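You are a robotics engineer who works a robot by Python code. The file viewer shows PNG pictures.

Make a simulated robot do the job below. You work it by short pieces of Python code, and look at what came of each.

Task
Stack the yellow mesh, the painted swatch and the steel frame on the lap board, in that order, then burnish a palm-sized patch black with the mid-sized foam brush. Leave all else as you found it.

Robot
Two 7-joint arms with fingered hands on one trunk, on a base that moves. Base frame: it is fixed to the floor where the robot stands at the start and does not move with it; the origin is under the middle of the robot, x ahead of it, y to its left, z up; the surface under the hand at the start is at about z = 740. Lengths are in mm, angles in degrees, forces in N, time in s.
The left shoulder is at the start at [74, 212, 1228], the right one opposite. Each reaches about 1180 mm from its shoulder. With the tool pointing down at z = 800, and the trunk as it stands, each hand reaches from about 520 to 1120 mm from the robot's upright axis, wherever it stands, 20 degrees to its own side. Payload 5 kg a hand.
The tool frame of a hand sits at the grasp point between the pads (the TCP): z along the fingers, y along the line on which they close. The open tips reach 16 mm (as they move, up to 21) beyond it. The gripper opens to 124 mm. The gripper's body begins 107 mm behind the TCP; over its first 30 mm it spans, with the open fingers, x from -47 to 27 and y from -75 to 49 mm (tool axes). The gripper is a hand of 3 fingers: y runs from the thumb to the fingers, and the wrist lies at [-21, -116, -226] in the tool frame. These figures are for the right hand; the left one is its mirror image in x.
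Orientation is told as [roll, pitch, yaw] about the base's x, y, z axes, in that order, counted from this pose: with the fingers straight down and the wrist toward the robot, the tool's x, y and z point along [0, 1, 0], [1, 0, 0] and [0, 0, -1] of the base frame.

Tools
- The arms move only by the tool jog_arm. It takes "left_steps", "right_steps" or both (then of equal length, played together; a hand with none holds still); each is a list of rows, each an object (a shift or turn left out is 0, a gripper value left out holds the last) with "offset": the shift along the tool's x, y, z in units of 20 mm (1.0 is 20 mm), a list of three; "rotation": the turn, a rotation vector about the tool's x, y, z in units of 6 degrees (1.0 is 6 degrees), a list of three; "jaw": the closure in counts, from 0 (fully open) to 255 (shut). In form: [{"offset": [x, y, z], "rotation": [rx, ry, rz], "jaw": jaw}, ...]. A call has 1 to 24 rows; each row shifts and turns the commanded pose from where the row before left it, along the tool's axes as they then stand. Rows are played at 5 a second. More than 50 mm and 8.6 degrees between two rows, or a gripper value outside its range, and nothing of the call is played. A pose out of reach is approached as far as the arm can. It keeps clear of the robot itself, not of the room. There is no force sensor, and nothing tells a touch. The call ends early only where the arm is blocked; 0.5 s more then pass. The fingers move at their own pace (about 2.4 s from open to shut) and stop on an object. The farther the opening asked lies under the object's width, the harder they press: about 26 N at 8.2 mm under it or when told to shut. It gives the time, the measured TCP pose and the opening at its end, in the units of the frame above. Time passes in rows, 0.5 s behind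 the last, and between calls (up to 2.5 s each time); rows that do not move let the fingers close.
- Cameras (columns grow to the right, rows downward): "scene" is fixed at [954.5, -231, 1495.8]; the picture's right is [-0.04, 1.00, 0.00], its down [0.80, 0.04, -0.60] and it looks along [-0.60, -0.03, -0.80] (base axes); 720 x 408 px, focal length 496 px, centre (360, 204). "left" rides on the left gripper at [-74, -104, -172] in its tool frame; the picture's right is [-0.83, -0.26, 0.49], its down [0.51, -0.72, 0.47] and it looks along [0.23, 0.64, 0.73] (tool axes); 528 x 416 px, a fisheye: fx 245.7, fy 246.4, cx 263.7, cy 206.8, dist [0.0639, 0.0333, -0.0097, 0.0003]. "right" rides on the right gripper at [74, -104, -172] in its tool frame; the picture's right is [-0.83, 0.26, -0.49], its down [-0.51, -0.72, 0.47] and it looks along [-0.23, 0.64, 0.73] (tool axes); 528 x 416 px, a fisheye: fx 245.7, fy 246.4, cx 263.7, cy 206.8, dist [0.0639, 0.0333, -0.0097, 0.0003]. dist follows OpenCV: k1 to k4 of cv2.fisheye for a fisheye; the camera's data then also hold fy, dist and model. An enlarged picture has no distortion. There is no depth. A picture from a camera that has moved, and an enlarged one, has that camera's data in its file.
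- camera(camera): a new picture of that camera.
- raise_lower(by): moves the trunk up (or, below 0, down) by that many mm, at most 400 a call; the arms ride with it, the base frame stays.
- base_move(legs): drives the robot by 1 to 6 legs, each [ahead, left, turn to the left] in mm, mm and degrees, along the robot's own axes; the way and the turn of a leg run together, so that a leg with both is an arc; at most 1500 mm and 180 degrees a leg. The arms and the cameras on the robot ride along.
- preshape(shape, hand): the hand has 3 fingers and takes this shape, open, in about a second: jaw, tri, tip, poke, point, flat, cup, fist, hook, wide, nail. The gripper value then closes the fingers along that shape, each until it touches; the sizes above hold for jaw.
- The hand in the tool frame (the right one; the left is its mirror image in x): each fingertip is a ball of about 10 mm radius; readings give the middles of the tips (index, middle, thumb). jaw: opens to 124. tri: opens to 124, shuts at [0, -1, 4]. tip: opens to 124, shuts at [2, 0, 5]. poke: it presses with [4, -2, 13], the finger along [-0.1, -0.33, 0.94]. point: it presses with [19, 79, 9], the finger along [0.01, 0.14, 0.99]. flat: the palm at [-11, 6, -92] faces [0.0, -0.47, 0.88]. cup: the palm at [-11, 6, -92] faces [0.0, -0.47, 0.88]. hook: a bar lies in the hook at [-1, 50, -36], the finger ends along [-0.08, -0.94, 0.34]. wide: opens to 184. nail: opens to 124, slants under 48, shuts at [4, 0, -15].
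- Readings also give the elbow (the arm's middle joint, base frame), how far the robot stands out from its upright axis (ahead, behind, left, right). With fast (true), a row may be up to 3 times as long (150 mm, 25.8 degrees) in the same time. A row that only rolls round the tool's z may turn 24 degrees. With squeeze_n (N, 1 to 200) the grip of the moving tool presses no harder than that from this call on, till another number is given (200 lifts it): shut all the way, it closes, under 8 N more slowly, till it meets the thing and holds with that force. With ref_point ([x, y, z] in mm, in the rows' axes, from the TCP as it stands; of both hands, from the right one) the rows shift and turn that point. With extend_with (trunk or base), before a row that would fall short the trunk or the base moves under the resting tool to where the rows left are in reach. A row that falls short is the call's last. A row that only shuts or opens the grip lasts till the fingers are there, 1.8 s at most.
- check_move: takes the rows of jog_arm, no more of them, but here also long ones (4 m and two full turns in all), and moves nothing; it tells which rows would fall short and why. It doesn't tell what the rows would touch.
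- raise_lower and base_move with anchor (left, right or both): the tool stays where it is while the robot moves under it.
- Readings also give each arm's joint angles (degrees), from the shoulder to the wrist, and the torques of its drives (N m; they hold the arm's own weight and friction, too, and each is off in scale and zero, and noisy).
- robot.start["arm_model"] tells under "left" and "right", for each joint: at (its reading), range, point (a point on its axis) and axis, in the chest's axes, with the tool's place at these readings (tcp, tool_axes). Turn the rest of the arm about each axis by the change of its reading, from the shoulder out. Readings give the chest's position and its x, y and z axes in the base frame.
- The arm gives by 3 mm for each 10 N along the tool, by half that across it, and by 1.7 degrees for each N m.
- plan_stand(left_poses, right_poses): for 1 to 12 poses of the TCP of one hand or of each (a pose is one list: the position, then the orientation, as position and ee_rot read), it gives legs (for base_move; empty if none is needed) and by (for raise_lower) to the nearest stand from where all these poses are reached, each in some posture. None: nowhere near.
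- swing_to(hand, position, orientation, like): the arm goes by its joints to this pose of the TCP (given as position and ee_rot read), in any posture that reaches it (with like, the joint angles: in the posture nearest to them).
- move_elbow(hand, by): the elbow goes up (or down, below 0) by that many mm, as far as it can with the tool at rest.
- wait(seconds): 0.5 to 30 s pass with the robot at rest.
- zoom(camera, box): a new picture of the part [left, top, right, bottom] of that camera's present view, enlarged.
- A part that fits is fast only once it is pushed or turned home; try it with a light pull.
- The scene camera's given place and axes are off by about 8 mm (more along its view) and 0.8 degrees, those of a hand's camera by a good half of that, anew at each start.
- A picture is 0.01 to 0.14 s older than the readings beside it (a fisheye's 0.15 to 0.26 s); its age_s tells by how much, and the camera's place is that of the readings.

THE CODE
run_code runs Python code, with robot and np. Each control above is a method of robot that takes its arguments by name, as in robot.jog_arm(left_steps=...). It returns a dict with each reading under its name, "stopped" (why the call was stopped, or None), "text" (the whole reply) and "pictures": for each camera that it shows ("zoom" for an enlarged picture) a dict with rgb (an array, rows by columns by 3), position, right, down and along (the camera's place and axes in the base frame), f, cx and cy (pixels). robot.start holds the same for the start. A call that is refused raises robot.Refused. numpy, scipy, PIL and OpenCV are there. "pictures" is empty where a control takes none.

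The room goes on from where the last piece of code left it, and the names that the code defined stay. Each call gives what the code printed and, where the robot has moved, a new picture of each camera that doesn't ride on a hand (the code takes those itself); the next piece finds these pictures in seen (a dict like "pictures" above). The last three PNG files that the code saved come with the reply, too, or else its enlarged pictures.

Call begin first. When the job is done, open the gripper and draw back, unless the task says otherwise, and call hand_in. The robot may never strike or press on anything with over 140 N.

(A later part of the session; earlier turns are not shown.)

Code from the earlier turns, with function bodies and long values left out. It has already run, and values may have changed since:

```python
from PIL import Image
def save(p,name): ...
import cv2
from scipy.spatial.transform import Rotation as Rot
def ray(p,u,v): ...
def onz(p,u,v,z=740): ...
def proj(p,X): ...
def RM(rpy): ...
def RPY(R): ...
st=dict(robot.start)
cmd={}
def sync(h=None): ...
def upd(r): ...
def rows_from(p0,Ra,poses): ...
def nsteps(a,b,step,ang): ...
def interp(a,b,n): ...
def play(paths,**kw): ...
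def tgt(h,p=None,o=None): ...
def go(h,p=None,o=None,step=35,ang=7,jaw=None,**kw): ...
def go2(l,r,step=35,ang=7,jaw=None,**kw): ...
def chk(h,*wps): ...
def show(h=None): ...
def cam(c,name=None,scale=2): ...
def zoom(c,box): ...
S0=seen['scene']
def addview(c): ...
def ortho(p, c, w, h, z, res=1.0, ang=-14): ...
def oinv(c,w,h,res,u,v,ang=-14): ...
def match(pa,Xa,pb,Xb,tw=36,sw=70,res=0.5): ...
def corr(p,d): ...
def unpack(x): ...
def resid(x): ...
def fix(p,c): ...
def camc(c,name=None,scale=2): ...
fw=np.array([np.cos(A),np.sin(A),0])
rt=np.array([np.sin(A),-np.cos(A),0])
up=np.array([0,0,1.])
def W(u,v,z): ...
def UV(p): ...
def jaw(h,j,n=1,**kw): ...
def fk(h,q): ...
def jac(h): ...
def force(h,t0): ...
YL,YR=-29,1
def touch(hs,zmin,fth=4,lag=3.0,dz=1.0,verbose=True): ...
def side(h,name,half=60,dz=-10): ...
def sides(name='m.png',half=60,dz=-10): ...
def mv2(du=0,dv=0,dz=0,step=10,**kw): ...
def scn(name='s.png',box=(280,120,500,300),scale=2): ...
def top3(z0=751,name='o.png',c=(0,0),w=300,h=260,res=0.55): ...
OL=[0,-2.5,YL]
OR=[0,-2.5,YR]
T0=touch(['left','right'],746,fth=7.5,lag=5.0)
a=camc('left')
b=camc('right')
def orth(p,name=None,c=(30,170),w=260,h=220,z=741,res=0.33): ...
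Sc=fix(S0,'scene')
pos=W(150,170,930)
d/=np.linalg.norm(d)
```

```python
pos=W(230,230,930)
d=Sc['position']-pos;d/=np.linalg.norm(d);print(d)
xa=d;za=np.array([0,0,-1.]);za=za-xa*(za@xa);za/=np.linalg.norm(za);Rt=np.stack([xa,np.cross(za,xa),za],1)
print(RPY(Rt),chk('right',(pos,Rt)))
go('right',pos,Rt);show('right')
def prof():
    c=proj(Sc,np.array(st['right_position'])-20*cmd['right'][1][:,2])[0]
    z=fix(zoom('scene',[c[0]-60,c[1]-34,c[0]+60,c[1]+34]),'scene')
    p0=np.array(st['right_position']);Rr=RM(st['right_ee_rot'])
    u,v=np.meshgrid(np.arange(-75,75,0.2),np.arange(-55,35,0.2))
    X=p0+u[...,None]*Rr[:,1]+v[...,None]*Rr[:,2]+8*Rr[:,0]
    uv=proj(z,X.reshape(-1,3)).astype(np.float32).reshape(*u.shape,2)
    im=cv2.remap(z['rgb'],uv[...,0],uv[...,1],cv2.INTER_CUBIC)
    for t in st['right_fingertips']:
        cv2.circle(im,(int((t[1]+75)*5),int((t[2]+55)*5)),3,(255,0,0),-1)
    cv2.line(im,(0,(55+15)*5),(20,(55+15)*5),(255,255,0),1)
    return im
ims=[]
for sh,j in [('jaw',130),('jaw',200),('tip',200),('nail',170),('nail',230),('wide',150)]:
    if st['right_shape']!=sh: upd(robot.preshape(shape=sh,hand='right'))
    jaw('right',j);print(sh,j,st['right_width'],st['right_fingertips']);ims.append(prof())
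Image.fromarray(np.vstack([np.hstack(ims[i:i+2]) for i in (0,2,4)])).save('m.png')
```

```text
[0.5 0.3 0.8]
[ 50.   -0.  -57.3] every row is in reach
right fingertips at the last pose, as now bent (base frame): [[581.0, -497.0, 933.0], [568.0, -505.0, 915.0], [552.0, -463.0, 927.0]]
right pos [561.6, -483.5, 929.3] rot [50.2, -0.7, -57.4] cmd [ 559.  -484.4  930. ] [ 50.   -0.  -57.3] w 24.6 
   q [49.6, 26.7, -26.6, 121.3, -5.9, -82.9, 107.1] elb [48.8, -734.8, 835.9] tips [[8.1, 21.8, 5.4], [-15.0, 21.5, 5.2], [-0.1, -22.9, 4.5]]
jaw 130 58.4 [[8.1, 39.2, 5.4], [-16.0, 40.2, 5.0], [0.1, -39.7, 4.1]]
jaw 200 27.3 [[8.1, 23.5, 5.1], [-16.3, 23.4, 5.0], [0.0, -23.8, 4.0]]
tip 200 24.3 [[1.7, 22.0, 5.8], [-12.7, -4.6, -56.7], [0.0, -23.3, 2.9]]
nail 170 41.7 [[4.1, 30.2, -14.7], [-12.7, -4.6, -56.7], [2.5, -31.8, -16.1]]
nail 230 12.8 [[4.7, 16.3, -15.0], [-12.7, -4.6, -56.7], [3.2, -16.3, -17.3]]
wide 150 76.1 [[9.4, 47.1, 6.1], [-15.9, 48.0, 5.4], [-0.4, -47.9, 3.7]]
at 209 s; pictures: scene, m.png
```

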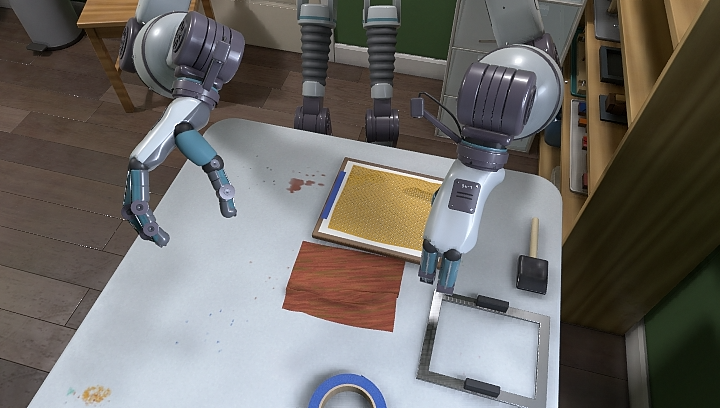

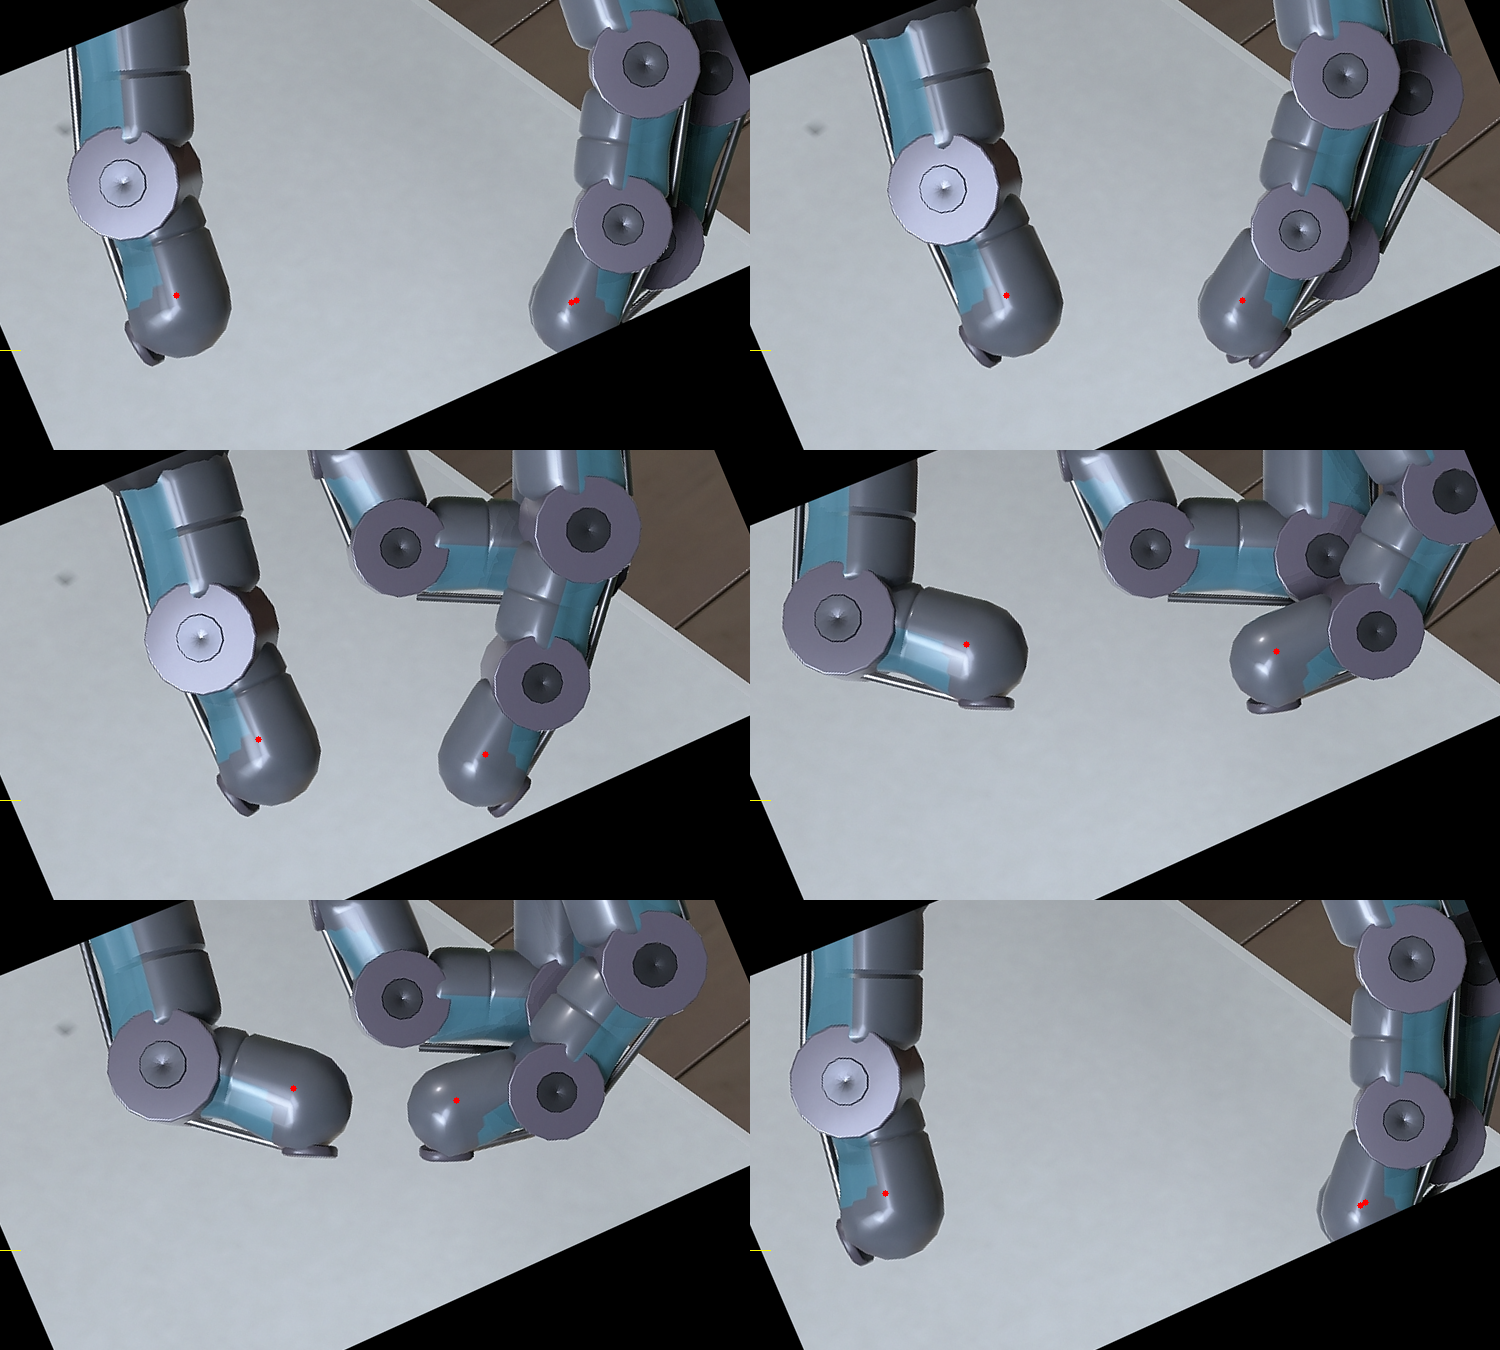

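```python
upd(robot.preshape(shape='tip',hand='right'));jaw('right',160)
go('right',W(200,200,880),[0,0,-14])
OR=[55,0,-14]
print(chk('right',(W(100,197,830),OR),(W(100,197,752),OR),(W(72,-30,880),OR),(W(72,40,765),OR)))
OL=[-55,0,-14]
print(chk('left',(W(-40,190,830),OL),(W(-40,190,752),OL),(W(-72,-30,880),OL),(W(-72,40,765),OL)))
go('right',W(100,197,830),OR);show('right')
go('left',W(-60,215,800),[0,0,-29]);show('left')
go('right',W(100,197,775),OR,step=12);show('right')
a=camc('left','l.png');b=camc('right','r.png')
```

```text
every row is in reach
right fingertips at the last pose, as now bent (base frame): [[450.0, -289.0, 761.0], [400.0, -336.0, 785.0], [384.0, -274.0, 760.0]]
every row is in reach
left fingertips at the last pose, as now bent (base frame): [[469.0, -160.0, 772.0], [473.0, -146.0, 751.0], [424.0, -142.0, 765.0]]
right pos [559.9, -350.3, 829.5] rot [54.9, -0.5, -14.1] cmd [ 558.5 -350.3  830. ] [ 55.   0. -14.] w 43.7 
   q [47.7, 27.3, -28.7, 105.6, 32.9, -45.2, 68.6] elb [35.3, -737.5, 831.9] tips [[1.4, 33.2, 4.5], [-13.0, -5.3, -57.3], [0.2, -34.0, 3.1]]
left pos [616.5, -199.9, 801.7] rot [-0.1, -0.1, -29.2] cmd [ 614.6 -199.4  800. ] [  0.   0. -29.] w 28.3 
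   q [62.7, 19.2, -24.1, 90.6, 34.5, -77.7, -3.9] elb [144.3, 32.1, 872.6] tips [[-9.0, 22.8, 5.6], [16.0, 22.1, 5.1], [0.3, -24.0, 3.0]]
right pos [561.9, -348.8, 773.9] rot [55.0, -0.5, -14.2] cmd [ 558.5 -350.3  775. ] [ 55.   0. -14.] w 43.7 
   q [45.5, 26.2, -29.7, 100.7, 32.7, -39.2, 65.7] elb [23.8, -728.8, 820.3] tips [[1.4, 33.2, 4.5], [-13.0, -5.3, -57.3], [0.2, -34.0, 3.1]]
at 219 s; pictures: scene, l.png, r.png
```

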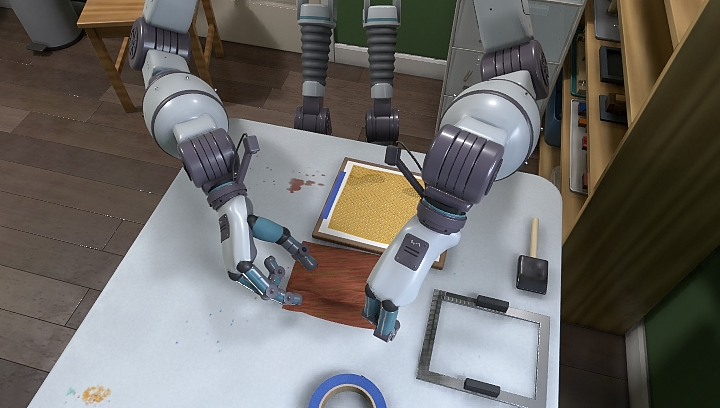

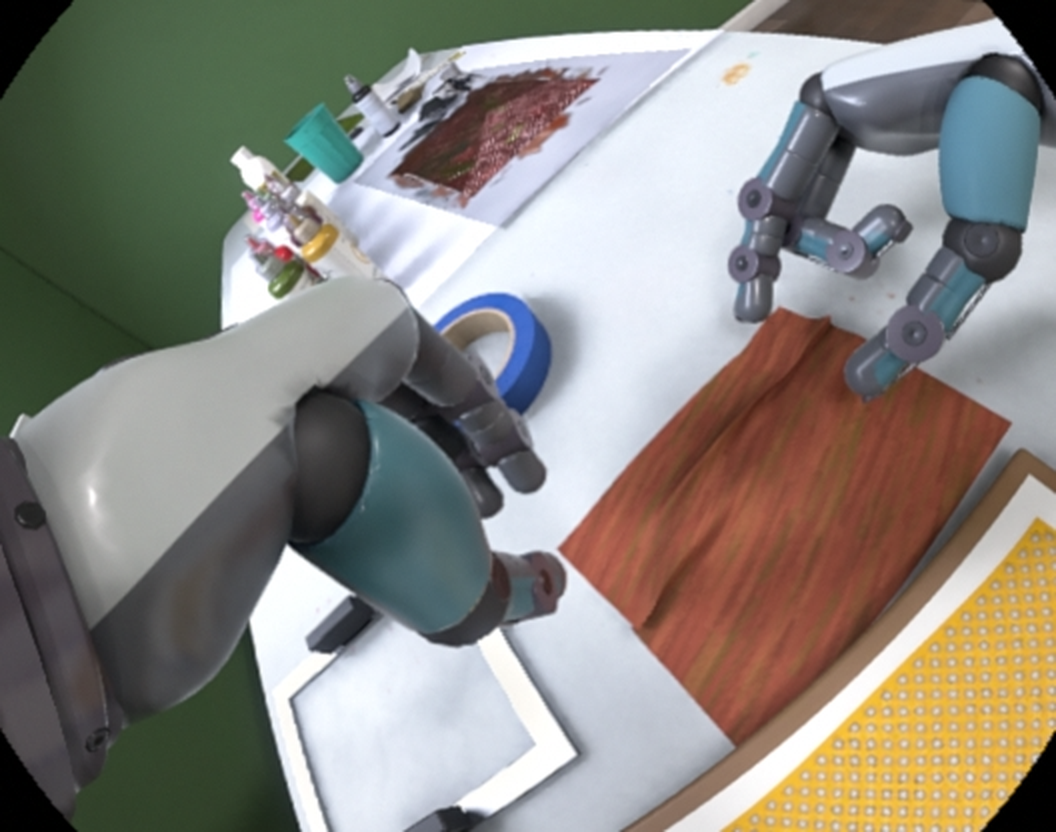

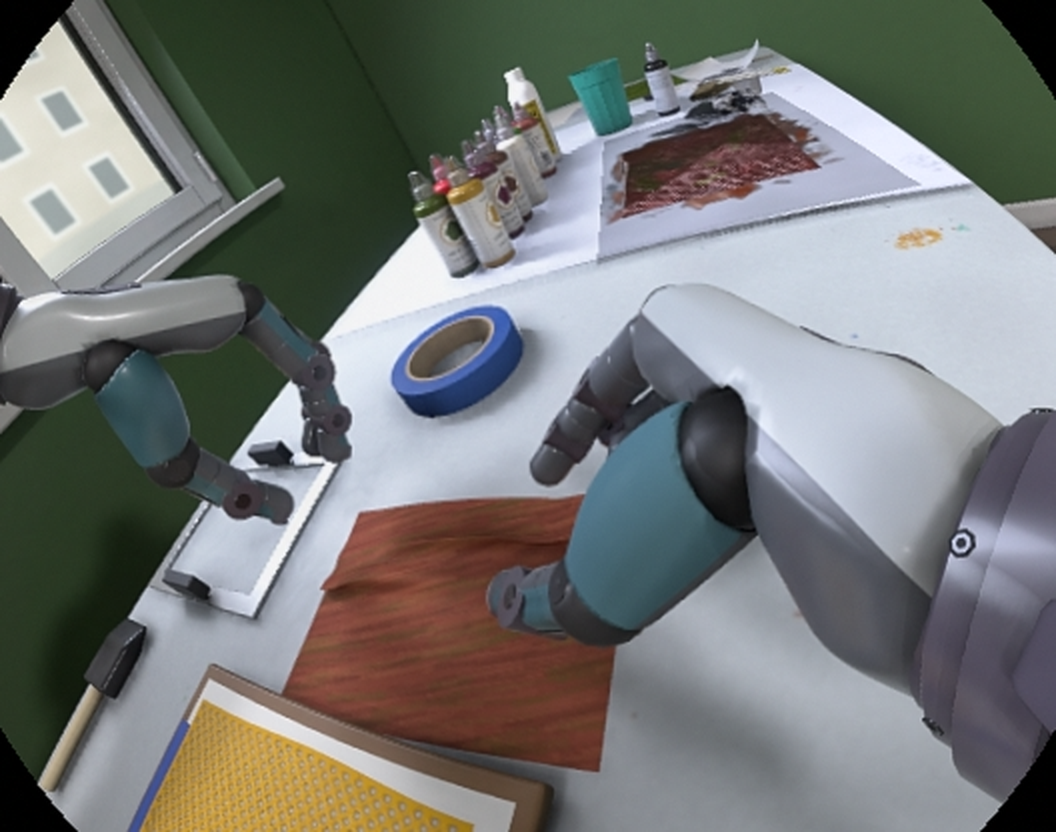

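```python
upd(robot.move_elbow(hand='right',by=90));show('right')
OR=[55,1.8,-14]
go('right',W(102,193,761),OR,step=6)
T0=touch('right',744,fth=3.5,lag=3.0)
print(UV(st['right_position']));show('right')
def seq(h,js,name,half=60):
    ims=[side(h,None,half)['rgb']]
    for j in js:
        j0=lastj[h]
        play({h:[(cmd[h][0],cmd[h][1],x) for x in np.linspace(j0,j,max(2,int(abs(j-j0)/9)+1))[1:]]});lastj[h]=j
        print(j,st[h+'_width'],st[h+'_fingertips'],UV(st[h+'_position']),force(h,T0[h]))
        ims.append(side(h,None,half)['rgb'])
    Image.fromarray(np.hstack(ims)).save(name)
lastj={'right':160}
seq('right',[185,210],'m.png')
```

```text
right pos [561.8, -349.2, 774.2] rot [54.9, -0.4, -14.2] cmd [ 558.5 -350.3  775. ] [ 55.   0. -14.] w 43.7 
   q [59.9, 39.8, -54.2, 100.8, 21.8, -30.0, 96.7] elb [81.8, -817.0, 912.5] tips [[1.4, 33.2, 4.5], [-13.0, -5.3, -57.3], [0.2, -34.0, 3.1]]
 right cmd 760.0 z 758.5 lag 0.6 f [-0.7 -1.2  0.5] w 43.7 |
 right cmd 759.0 z 757.4 lag 0.5 f [-1.2 -1.3  1.2] w 43.7 |
 right cmd 758.0 z 756.4 lag 0.5 f [-0.1 -1.   0.4] w 43.7 |
 right cmd 757.0 z 756.5 lag 1.6 f [ 0.5 -0.7  0.1] w 43.7 |
 right cmd 756.0 z 755.8 lag 1.9 f [-1.6 -1.7  1.3] w 43.7 |
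 right cmd 755.0 z 755.3 lag 2.4 f [1.3 0.1 1.5] w 43.7 |
 right cmd 754.0 z 755.2 lag 3.3 f [-0.4 -1.3  4.5] w 44.4 |
[100.7 196.5 755.2]
right pos [557.8, -350.8, 755.2] rot [55.0, 1.3, -14.2] cmd [ 554.1 -351.3  754. ] [ 55.    1.8 -14. ] w 44.4 
   q [59.4, 39.6, -54.8, 99.4, 23.3, -29.0, 96.1] elb [78.3, -814.9, 910.0] tips [[1.3, 31.7, 4.5], [-13.0, -5.3, -57.3], [0.2, -34.0, 3.1]]
185 29.0 [[2.4, 24.9, 5.3], [-12.9, -5.9, -58.5], [1.1, -26.0, 3.0]] [101.9 196.5 752.7] [0.4 0.2 1.2]
210 19.2 [[3.0, 17.7, 4.0], [-12.6, -4.0, -68.4], [1.6, -14.4, 1.4]] [101.9 196.6 752.4] [ 1.4  0.4 -0.5]
at 227 s; pictures: scene, m.png
```

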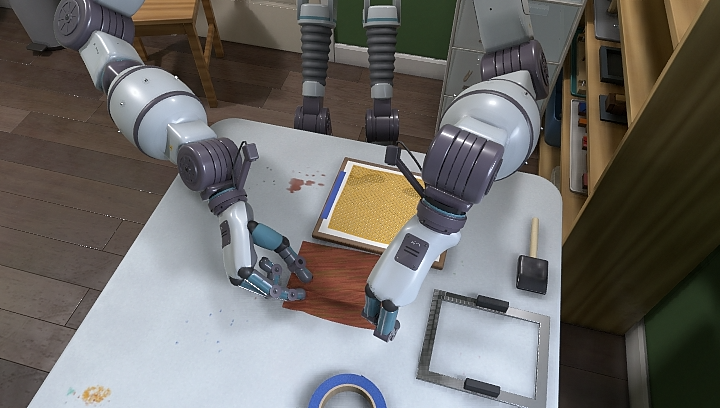

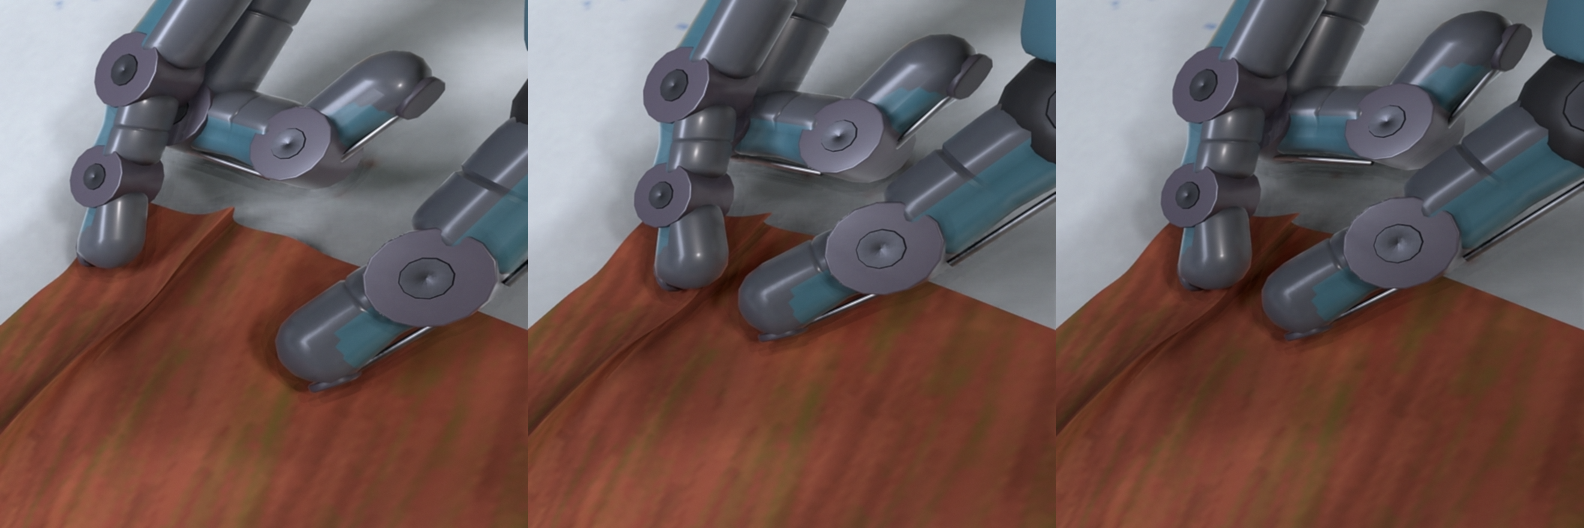

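```python
def drag(h,du,dv,step=2.5,**kw):
    return go(h,cmd[h][0]+du*rt+dv*fw,step=step,**kw)
for i in range(4):
    go('right',cmd['right'][0]-1.2*up);print(cmd['right'][0][2],UV(st['right_position']),st['right_fingertips'],force('right',T0['right']))
a=side('right',None,75);sa=scn(None,box=(250,220,430,360))
drag('right',0,12);print(UV(st['right_position']),st['right_fingertips'],force('right',T0['right']))
b=side('right',None,75);sb=scn(None,box=(250,220,430,360))
Image.fromarray(np.hstack([a['rgb'],b['rgb']])).resize((1584,792),Image.LANCZOS).save('m.png')
Image.fromarray(np.hstack([sa['rgb'],sb['rgb']])).save('s.png')
```

```text
752.8 [102.1 196.8 752.6] [[1.7, 21.1, 5.1], [-12.2, -3.5, -57.2], [1.1, -24.0, 4.3]] [ 0.7 -0.6  2.5]
751.5999999999999 [101.8 196.3 752.5] [[1.7, 21.1, 5.1], [-12.2, -3.5, -57.2], [1.1, -24.0, 4.3]] [-1.6 -1.1  5.8]
750.3999999999999 [101.8 196.1 752.4] [[2.0, 20.2, 5.7], [-12.2, -3.5, -57.2], [1.3, -22.9, 3.3]] [-2.  -1.2  7.9]
749.1999999999998 [100.4 195.1 753.9] [[2.0, 20.2, 4.8], [-12.2, -3.5, -57.2], [1.0, -22.6, 4.1]] [-1.7 -0.2  9. ]
[101.4 208.4 752. ] [[2.5, 12.1, 3.7], [-11.8, -3.6, -61.9], [2.2, -16.2, 2.2]] [-2.3 -0.6  4.6]
at 231 s; pictures: scene, m.png, s.png
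```

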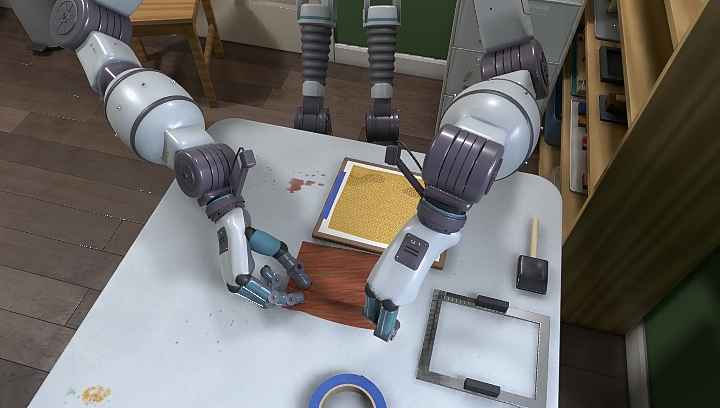

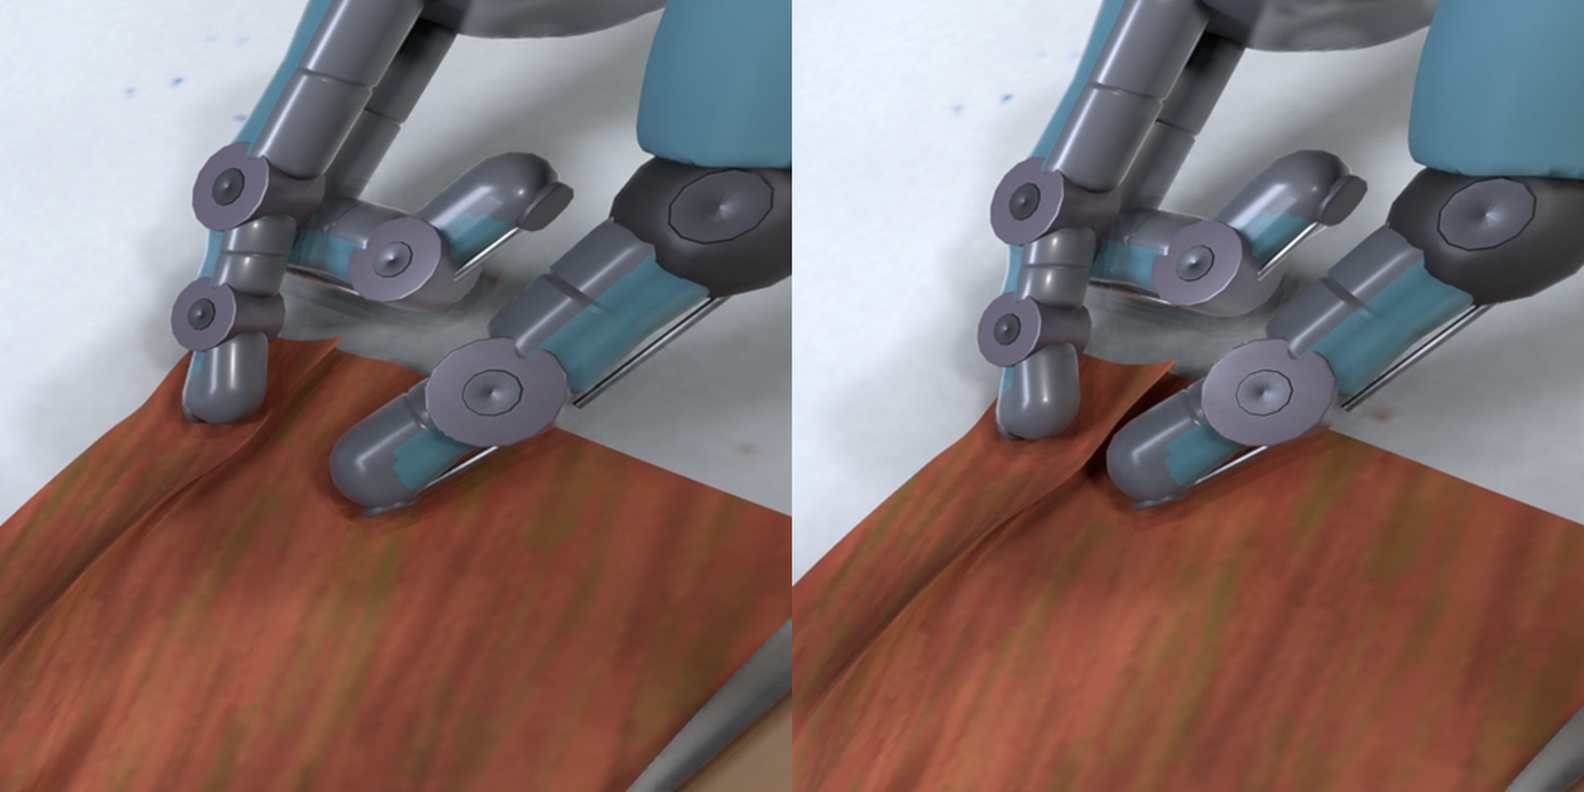

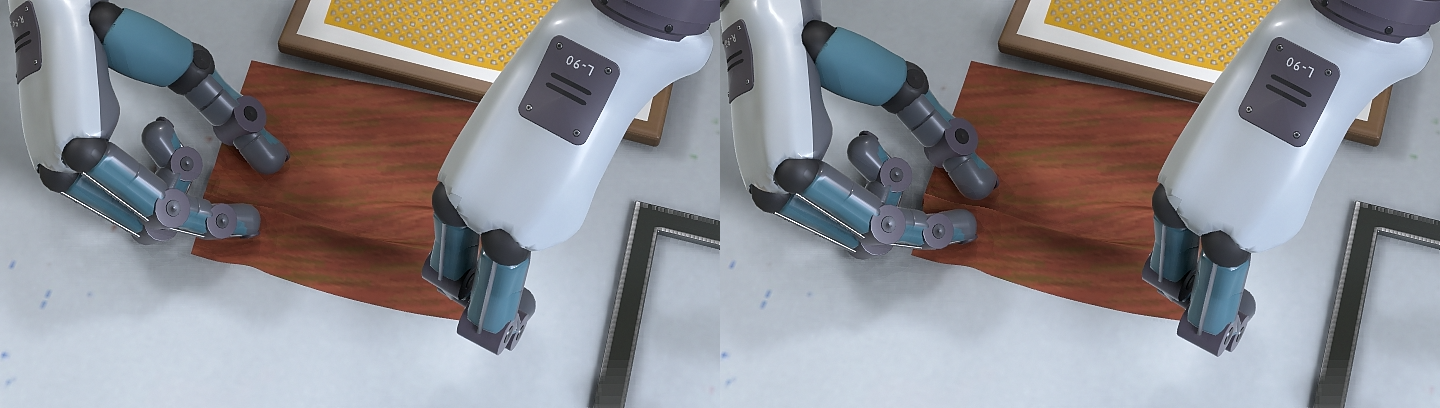

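```python
lastj['right']=210
seq('right',[232,255],'m.png',half=45)
jaw('right',255,3);print(st['right_width'],st['right_fingertips'])
go('right',cmd['right'][0]+25*up,step=4);print(st['right_width'],st['right_fingertips'])
b=side('right','z.png',75)
```

```text
232 11.2 [[4.0, 5.4, 2.3], [-12.0, -3.9, -70.5], [3.1, -6.7, 0.1]] [ 99.9 209.  750.3] [ 0.6 -0.1  2.7]
255 0.2 [[2.9, 7.0, 5.4], [-13.3, -4.7, -56.9], [3.1, -8.3, 4.5]] [101.4 208.1 753.3] [-1.7 -2.3  7. ]
0.2 [[4.2, 5.8, 5.3], [-12.2, -2.4, -70.9], [4.0, -7.1, 4.2]]
0.2 [[2.5, 8.5, 6.1], [-11.4, -4.2, -59.0], [0.5, -9.5, 5.0]]
at 237 s; pictures: scene, m.png, z.png
```

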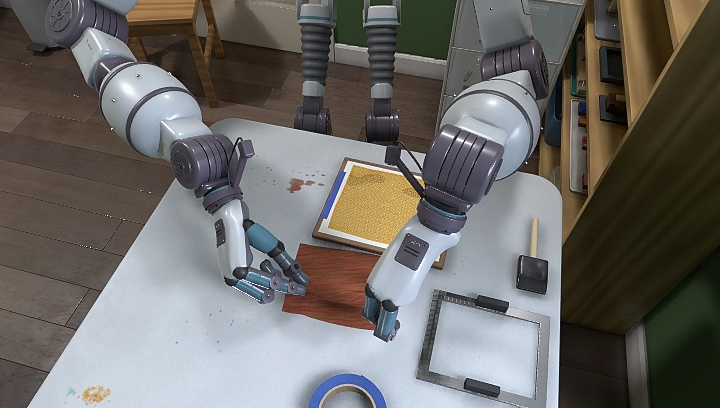

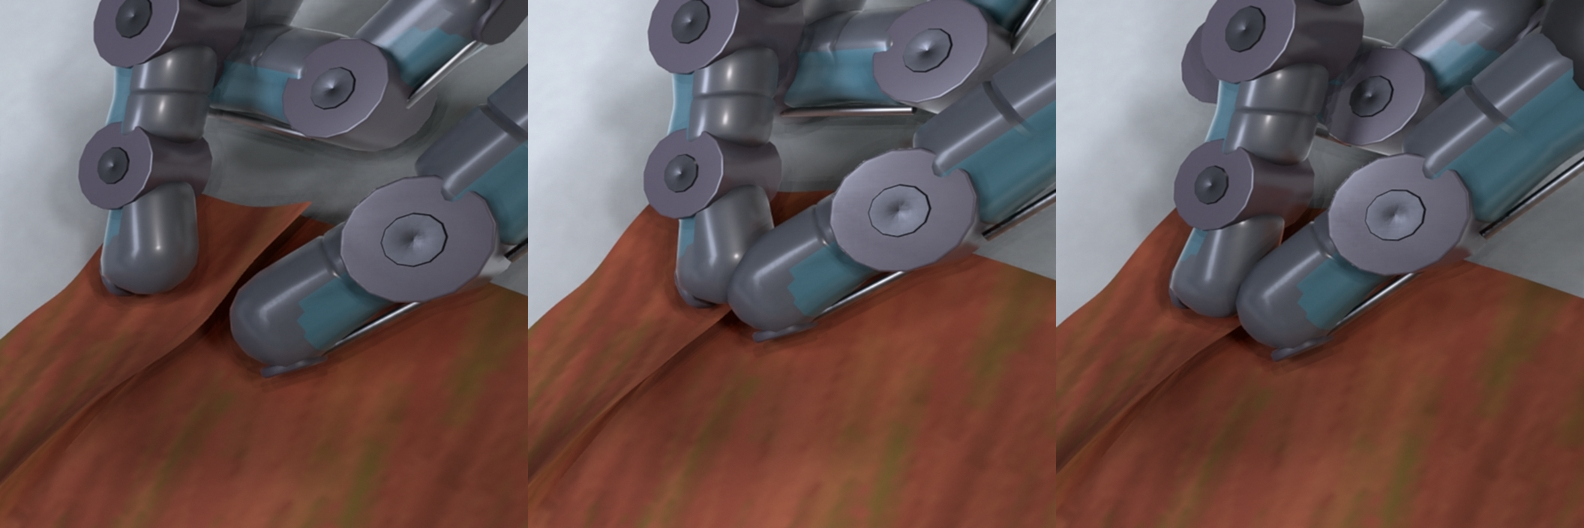

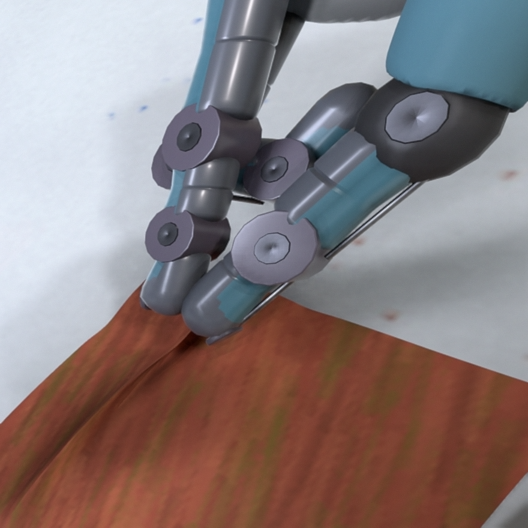

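```python
OR=[47,1.0,-14]
go('right',W(100,191,775),OR,step=10,jaw=160);jaw('right',160);lastj['right']=160
go('right',W(100,191,760),OR,step=6)
T0=touch('right',744,fth=4.5,lag=4.0)
print(UV(st['right_position']));show('right')
sa=scn(None,box=(250,220,430,360))
seq('right',[185,210],'m.png')
sb=scn(None,box=(250,220,430,360))
Image.fromarray(np.hstack([sa['rgb'],sb['rgb']])).save('s.png')
```

```text
right cmd 759.0 z 757.7 lag -0.1 f [-1.  -0.2  0.6] w 46.4 |
 right cmd 758.0 z 756.3 lag -0.5 f [-0.  -0.   0.2] w 46.4 |
 right cmd 757.0 z 756.4 lag 0.6 f [ 1.1  1.  -0.9] w 46.4 |
 right cmd 756.0 z 754.1 lag -0.7 f [-1.  -0.4  1.5] w 46.9 |
 right cmd 755.0 z 753.9 lag 0.1 f [-1.9 -1.1  3.2] w 46.9 |
 right cmd 754.0 z 756.4 lag 3.6 f [1.6 0.5 3.3] w 45.2 |
 right cmd 753.0 z 756.4 lag 4.6 f [ 0.4 -1.1  6.3] w 45.5 |
[ 99.  196.1 756.4]
right pos [557.8, -349.1, 756.4] rot [46.9, 0.4, -14.2] cmd [ 552.6 -348.8  753. ] [ 47.   1. -14.] w 45.5 
   q [63.5, 39.8, -58.3, 101.4, 22.0, -37.7, 95.4] elb [99.1, -817.0, 923.9] tips [[1.4, 33.0, 4.9], [-12.3, -3.4, -57.5], [1.4, -33.3, 4.8]]
185 27.4 [[1.5, 26.0, 5.2], [-11.8, -5.7, -59.3], [2.1, -26.2, 3.1]] [ 98.6 194.6 754. ] [2.6 1.4 3.5]
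210 18.7 [[1.9, 19.3, 5.3], [-12.0, -3.6, -58.4], [2.1, -18.9, 2.9]] [ 97.  194.5 754.3] [ 0.3 -0.   4.9]
at 246 s; pictures: scene, m.png, s.png
```

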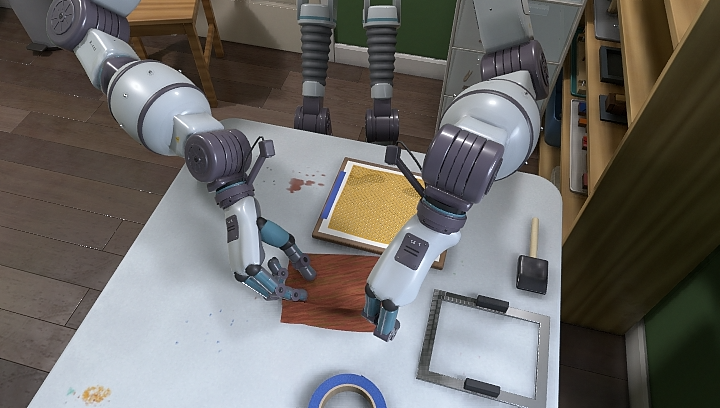

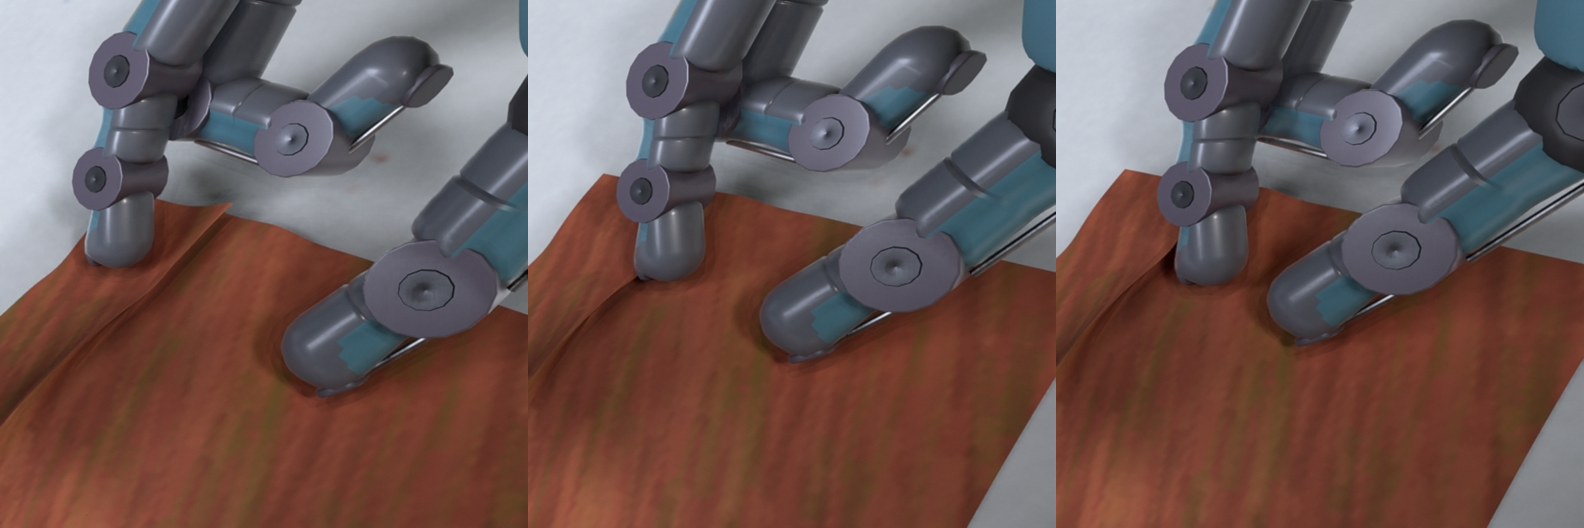

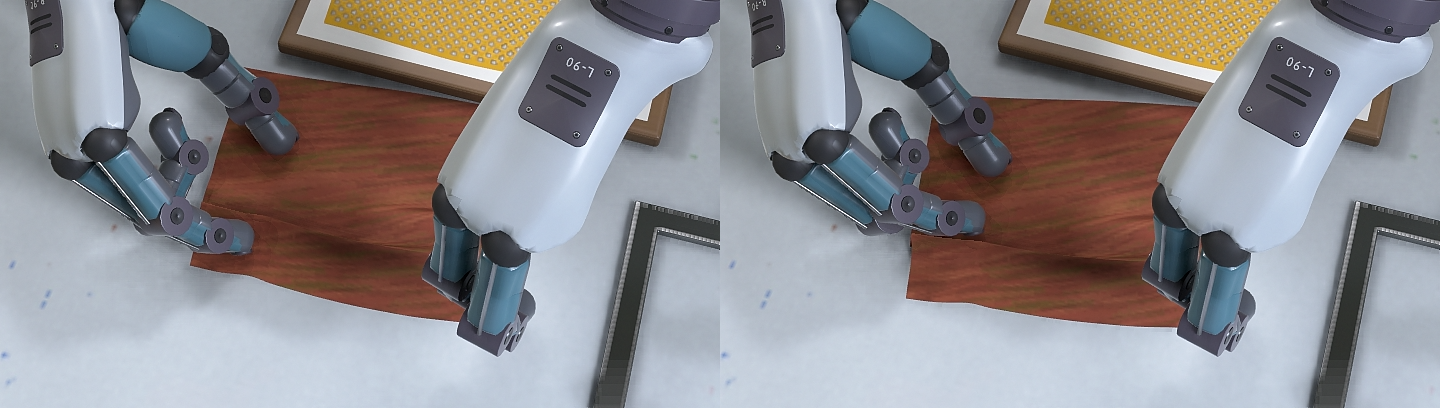

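```python
go('right',cmd['right'][0]+25*up,step=6)
def probe(h,u,v,o,zs,fmax=9,dz=0.7,n=25):
    go(h,W(u,v,zs+15),o,step=15);go(h,W(u,v,zs),o,step=5)
    t0=np.array(st[h+'_joint torques']);dat=[]
    for i in range(n):
        go(h,cmd[h][0]-dz*up)
        f=force(h,t0)[2];dat.append((cmd[h][0][2],st[h+'_position'][2],f,st[h+'_ee_rot'][1]))
        if f>fmax: break
    tips=st[h+'_fingertips']
    go(h,cmd[h][0]+15*up,step=6)
    d=np.array(dat);m=d[:,2]>2.5
    print(o,'cmd',d[-7:,0],'z',d[-7:,1],'f',d[-7:,2],'pitch',d[-1,3],tips)
    return d
jaw('right',160)
res={}
for pt in (-7,9):
    res[pt]=probe('right',215,195,[47,pt,-14],764)
```

```text
[47, -7, -14] cmd [759.1 758.4 757.7 757.  756.3 755.6 754.9] z [759.9 759.6 759.8 759.8 759.7 759.7 759.3] f [1.7 2.9 5.3 5.8 8.  7.4 9.5] pitch -7.1 [[-0.2, 32.6, 6.2], [-12.4, -5.5, -55.6], [0.7, -34.1, 3.5]]
[47, 9, -14] cmd [759.1 758.4 757.7 757.  756.3 755.6 754.9] z [759.3 759.  759.  758.8 759.3 758.8 759. ] f [2.4 3.4 3.4 6.  7.8 8.3 9.4] pitch 7.8 [[-0.2, 31.9, 4.9], [-12.4, -5.5, -55.6], [-0.4, -34.0, 2.7]]
at 268 s; pictures: scene
```

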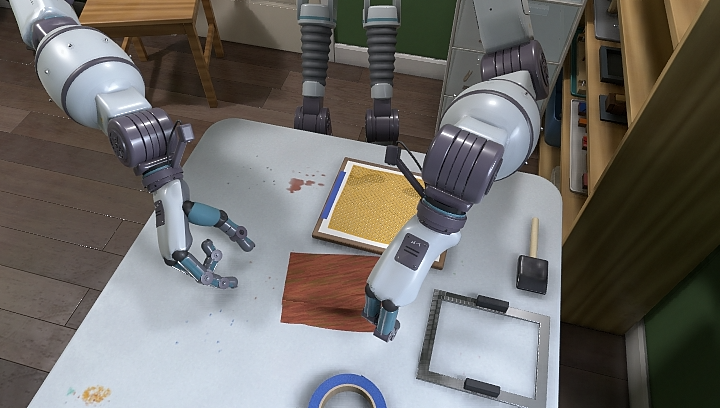

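```python
go('right',W(215,195,800),[47,2.5,-14],jaw=110)
a=camc('left');z=scn(None,box=(250,220,430,360))
def grid(im,c=(30,170),w=260,h=220,res=0.33,st_=20):
    im=im.copy()
    for u in np.arange(np.ceil((c[0]-w/2)/st_)*st_,c[0]+w/2,st_):
        x=int((u-c[0]+w/2)/res);cv2.line(im,(x,0),(x,8),(0,0,0),1);cv2.putText(im,str(int(u)),(x-12,22),0,0.38,(0,0,200),1)
        for v in np.arange(np.ceil((c[1]-h/2)/st_)*st_,c[1]+h/2,st_):
            y=int((c[1]+h/2-v)/res);cv2.circle(im,(x,y),1,(0,200,255),-1)
    for v in np.arange(np.ceil((c[1]-h/2)/st_)*st_,c[1]+h/2,st_):
        y=int((c[1]+h/2-v)/res);cv2.putText(im,str(int(v)),(2,y+4),0,0.38,(0,0,200),1)
    return im
def og(ps,c=(30,170),w=260,h=220,z=741,res=0.33,name='o.png'):
    Image.fromarray(np.hstack([grid(ortho(p,W(*c,0),w,h,z,res),c,w,h,res) for p in ps])).save(name)
og([a,z],c=(40,185))
```

```text
at 269 s; pictures: scene, o.png
```

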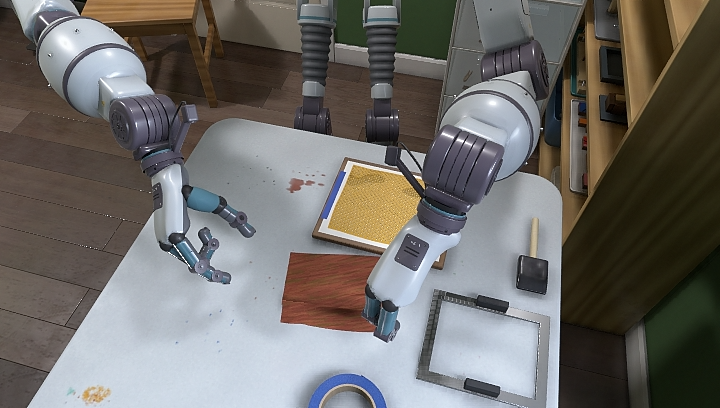

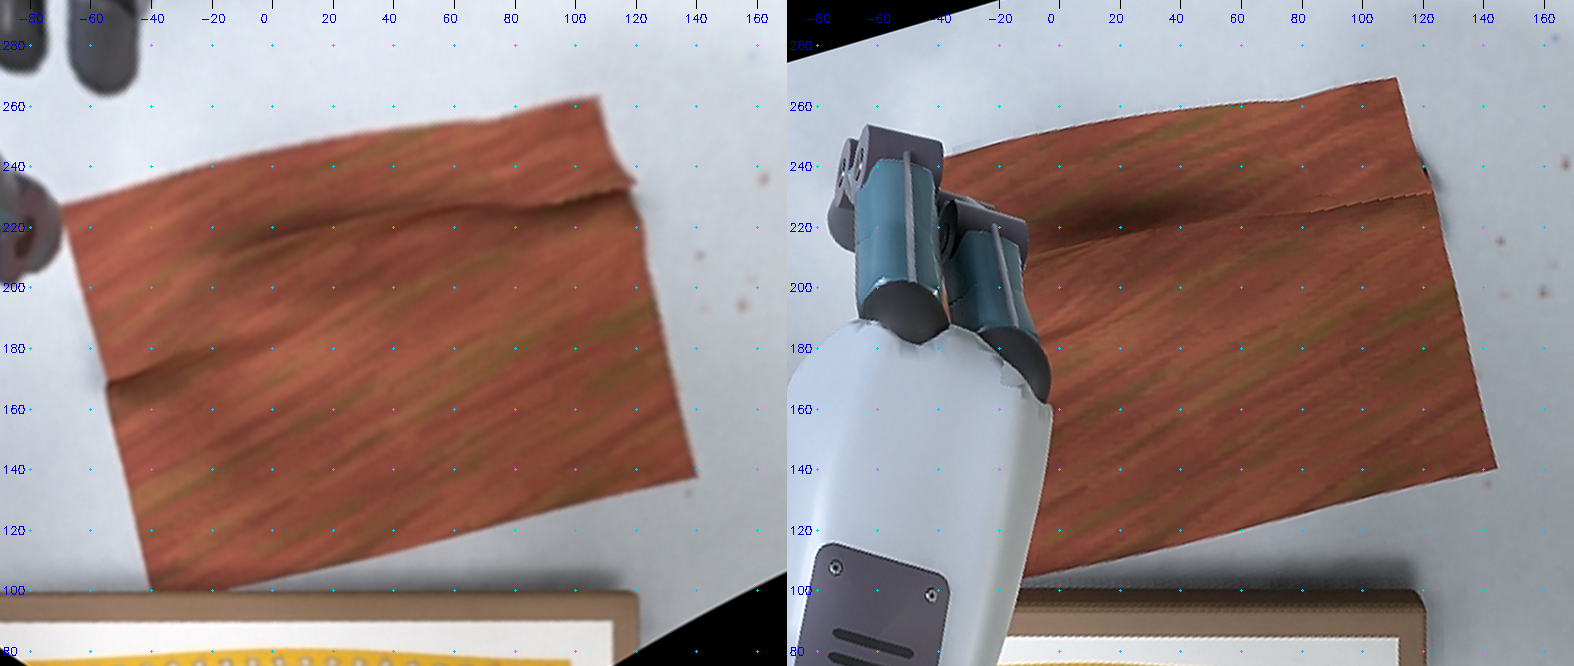

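```python
OR=[48,2.2,-2]
go('right',W(104,200,780),OR,step=15);go('right',W(104,200,759),OR,step=6)
T0=touch('right',744,fth=11,lag=8.0,verbose=False)
print(cmd['right'][0][2],UV(st['right_position']),force('right',T0['right']));show('right')
lastj['right']=110
seq('right',[145,180],'m0.png',half=70)
seq('right',[205,230],'m1.png',half=60)
sb=scn('s.png',box=(250,220,430,360),scale=1.5)
```

```text
749.0 [101.5 201.7 754.7] [-0.8  0.9 11.2]
right pos [562.6, -352.9, 754.7] rot [48.1, 0.8, -2.2] cmd [ 560.4 -354.9  749. ] [48.   2.2 -2. ] w 68.8 
   q [74.4, 43.2, -70.5, 94.7, 46.1, -24.3, 76.7] elb [135.4, -837.5, 978.9] tips [[0.5, 44.8, 4.0], [-12.4, -5.5, -55.6], [0.5, -46.1, 2.5]]
145 37.0 [[2.3, 22.0, 2.9], [-11.6, -4.7, -68.2], [2.0, -23.6, 2.1]] [100.9 202.8 753.6] [2.4 1.1 7. ]
180 20.9 [[3.8, 10.6, 2.4], [-13.0, -3.5, -66.0], [3.5, -11.5, 0.7]] [101.4 202.2 752. ] [1.8 1.5 5.9]
205 20.4 [[2.6, 14.3, 2.4], [-11.7, -4.4, -58.9], [2.9, -14.6, 1.7]] [101.7 202.7 752. ] [1.  1.3 8.6]
230 11.7 [[3.7, 7.1, 2.7], [-12.8, -4.7, -68.1], [4.0, -6.5, 0.5]] [102.6 202.2 750.9] [-0.1  0.9  5.8]
at 283 s; pictures: scene, m0.png, m1.png, s.png
```

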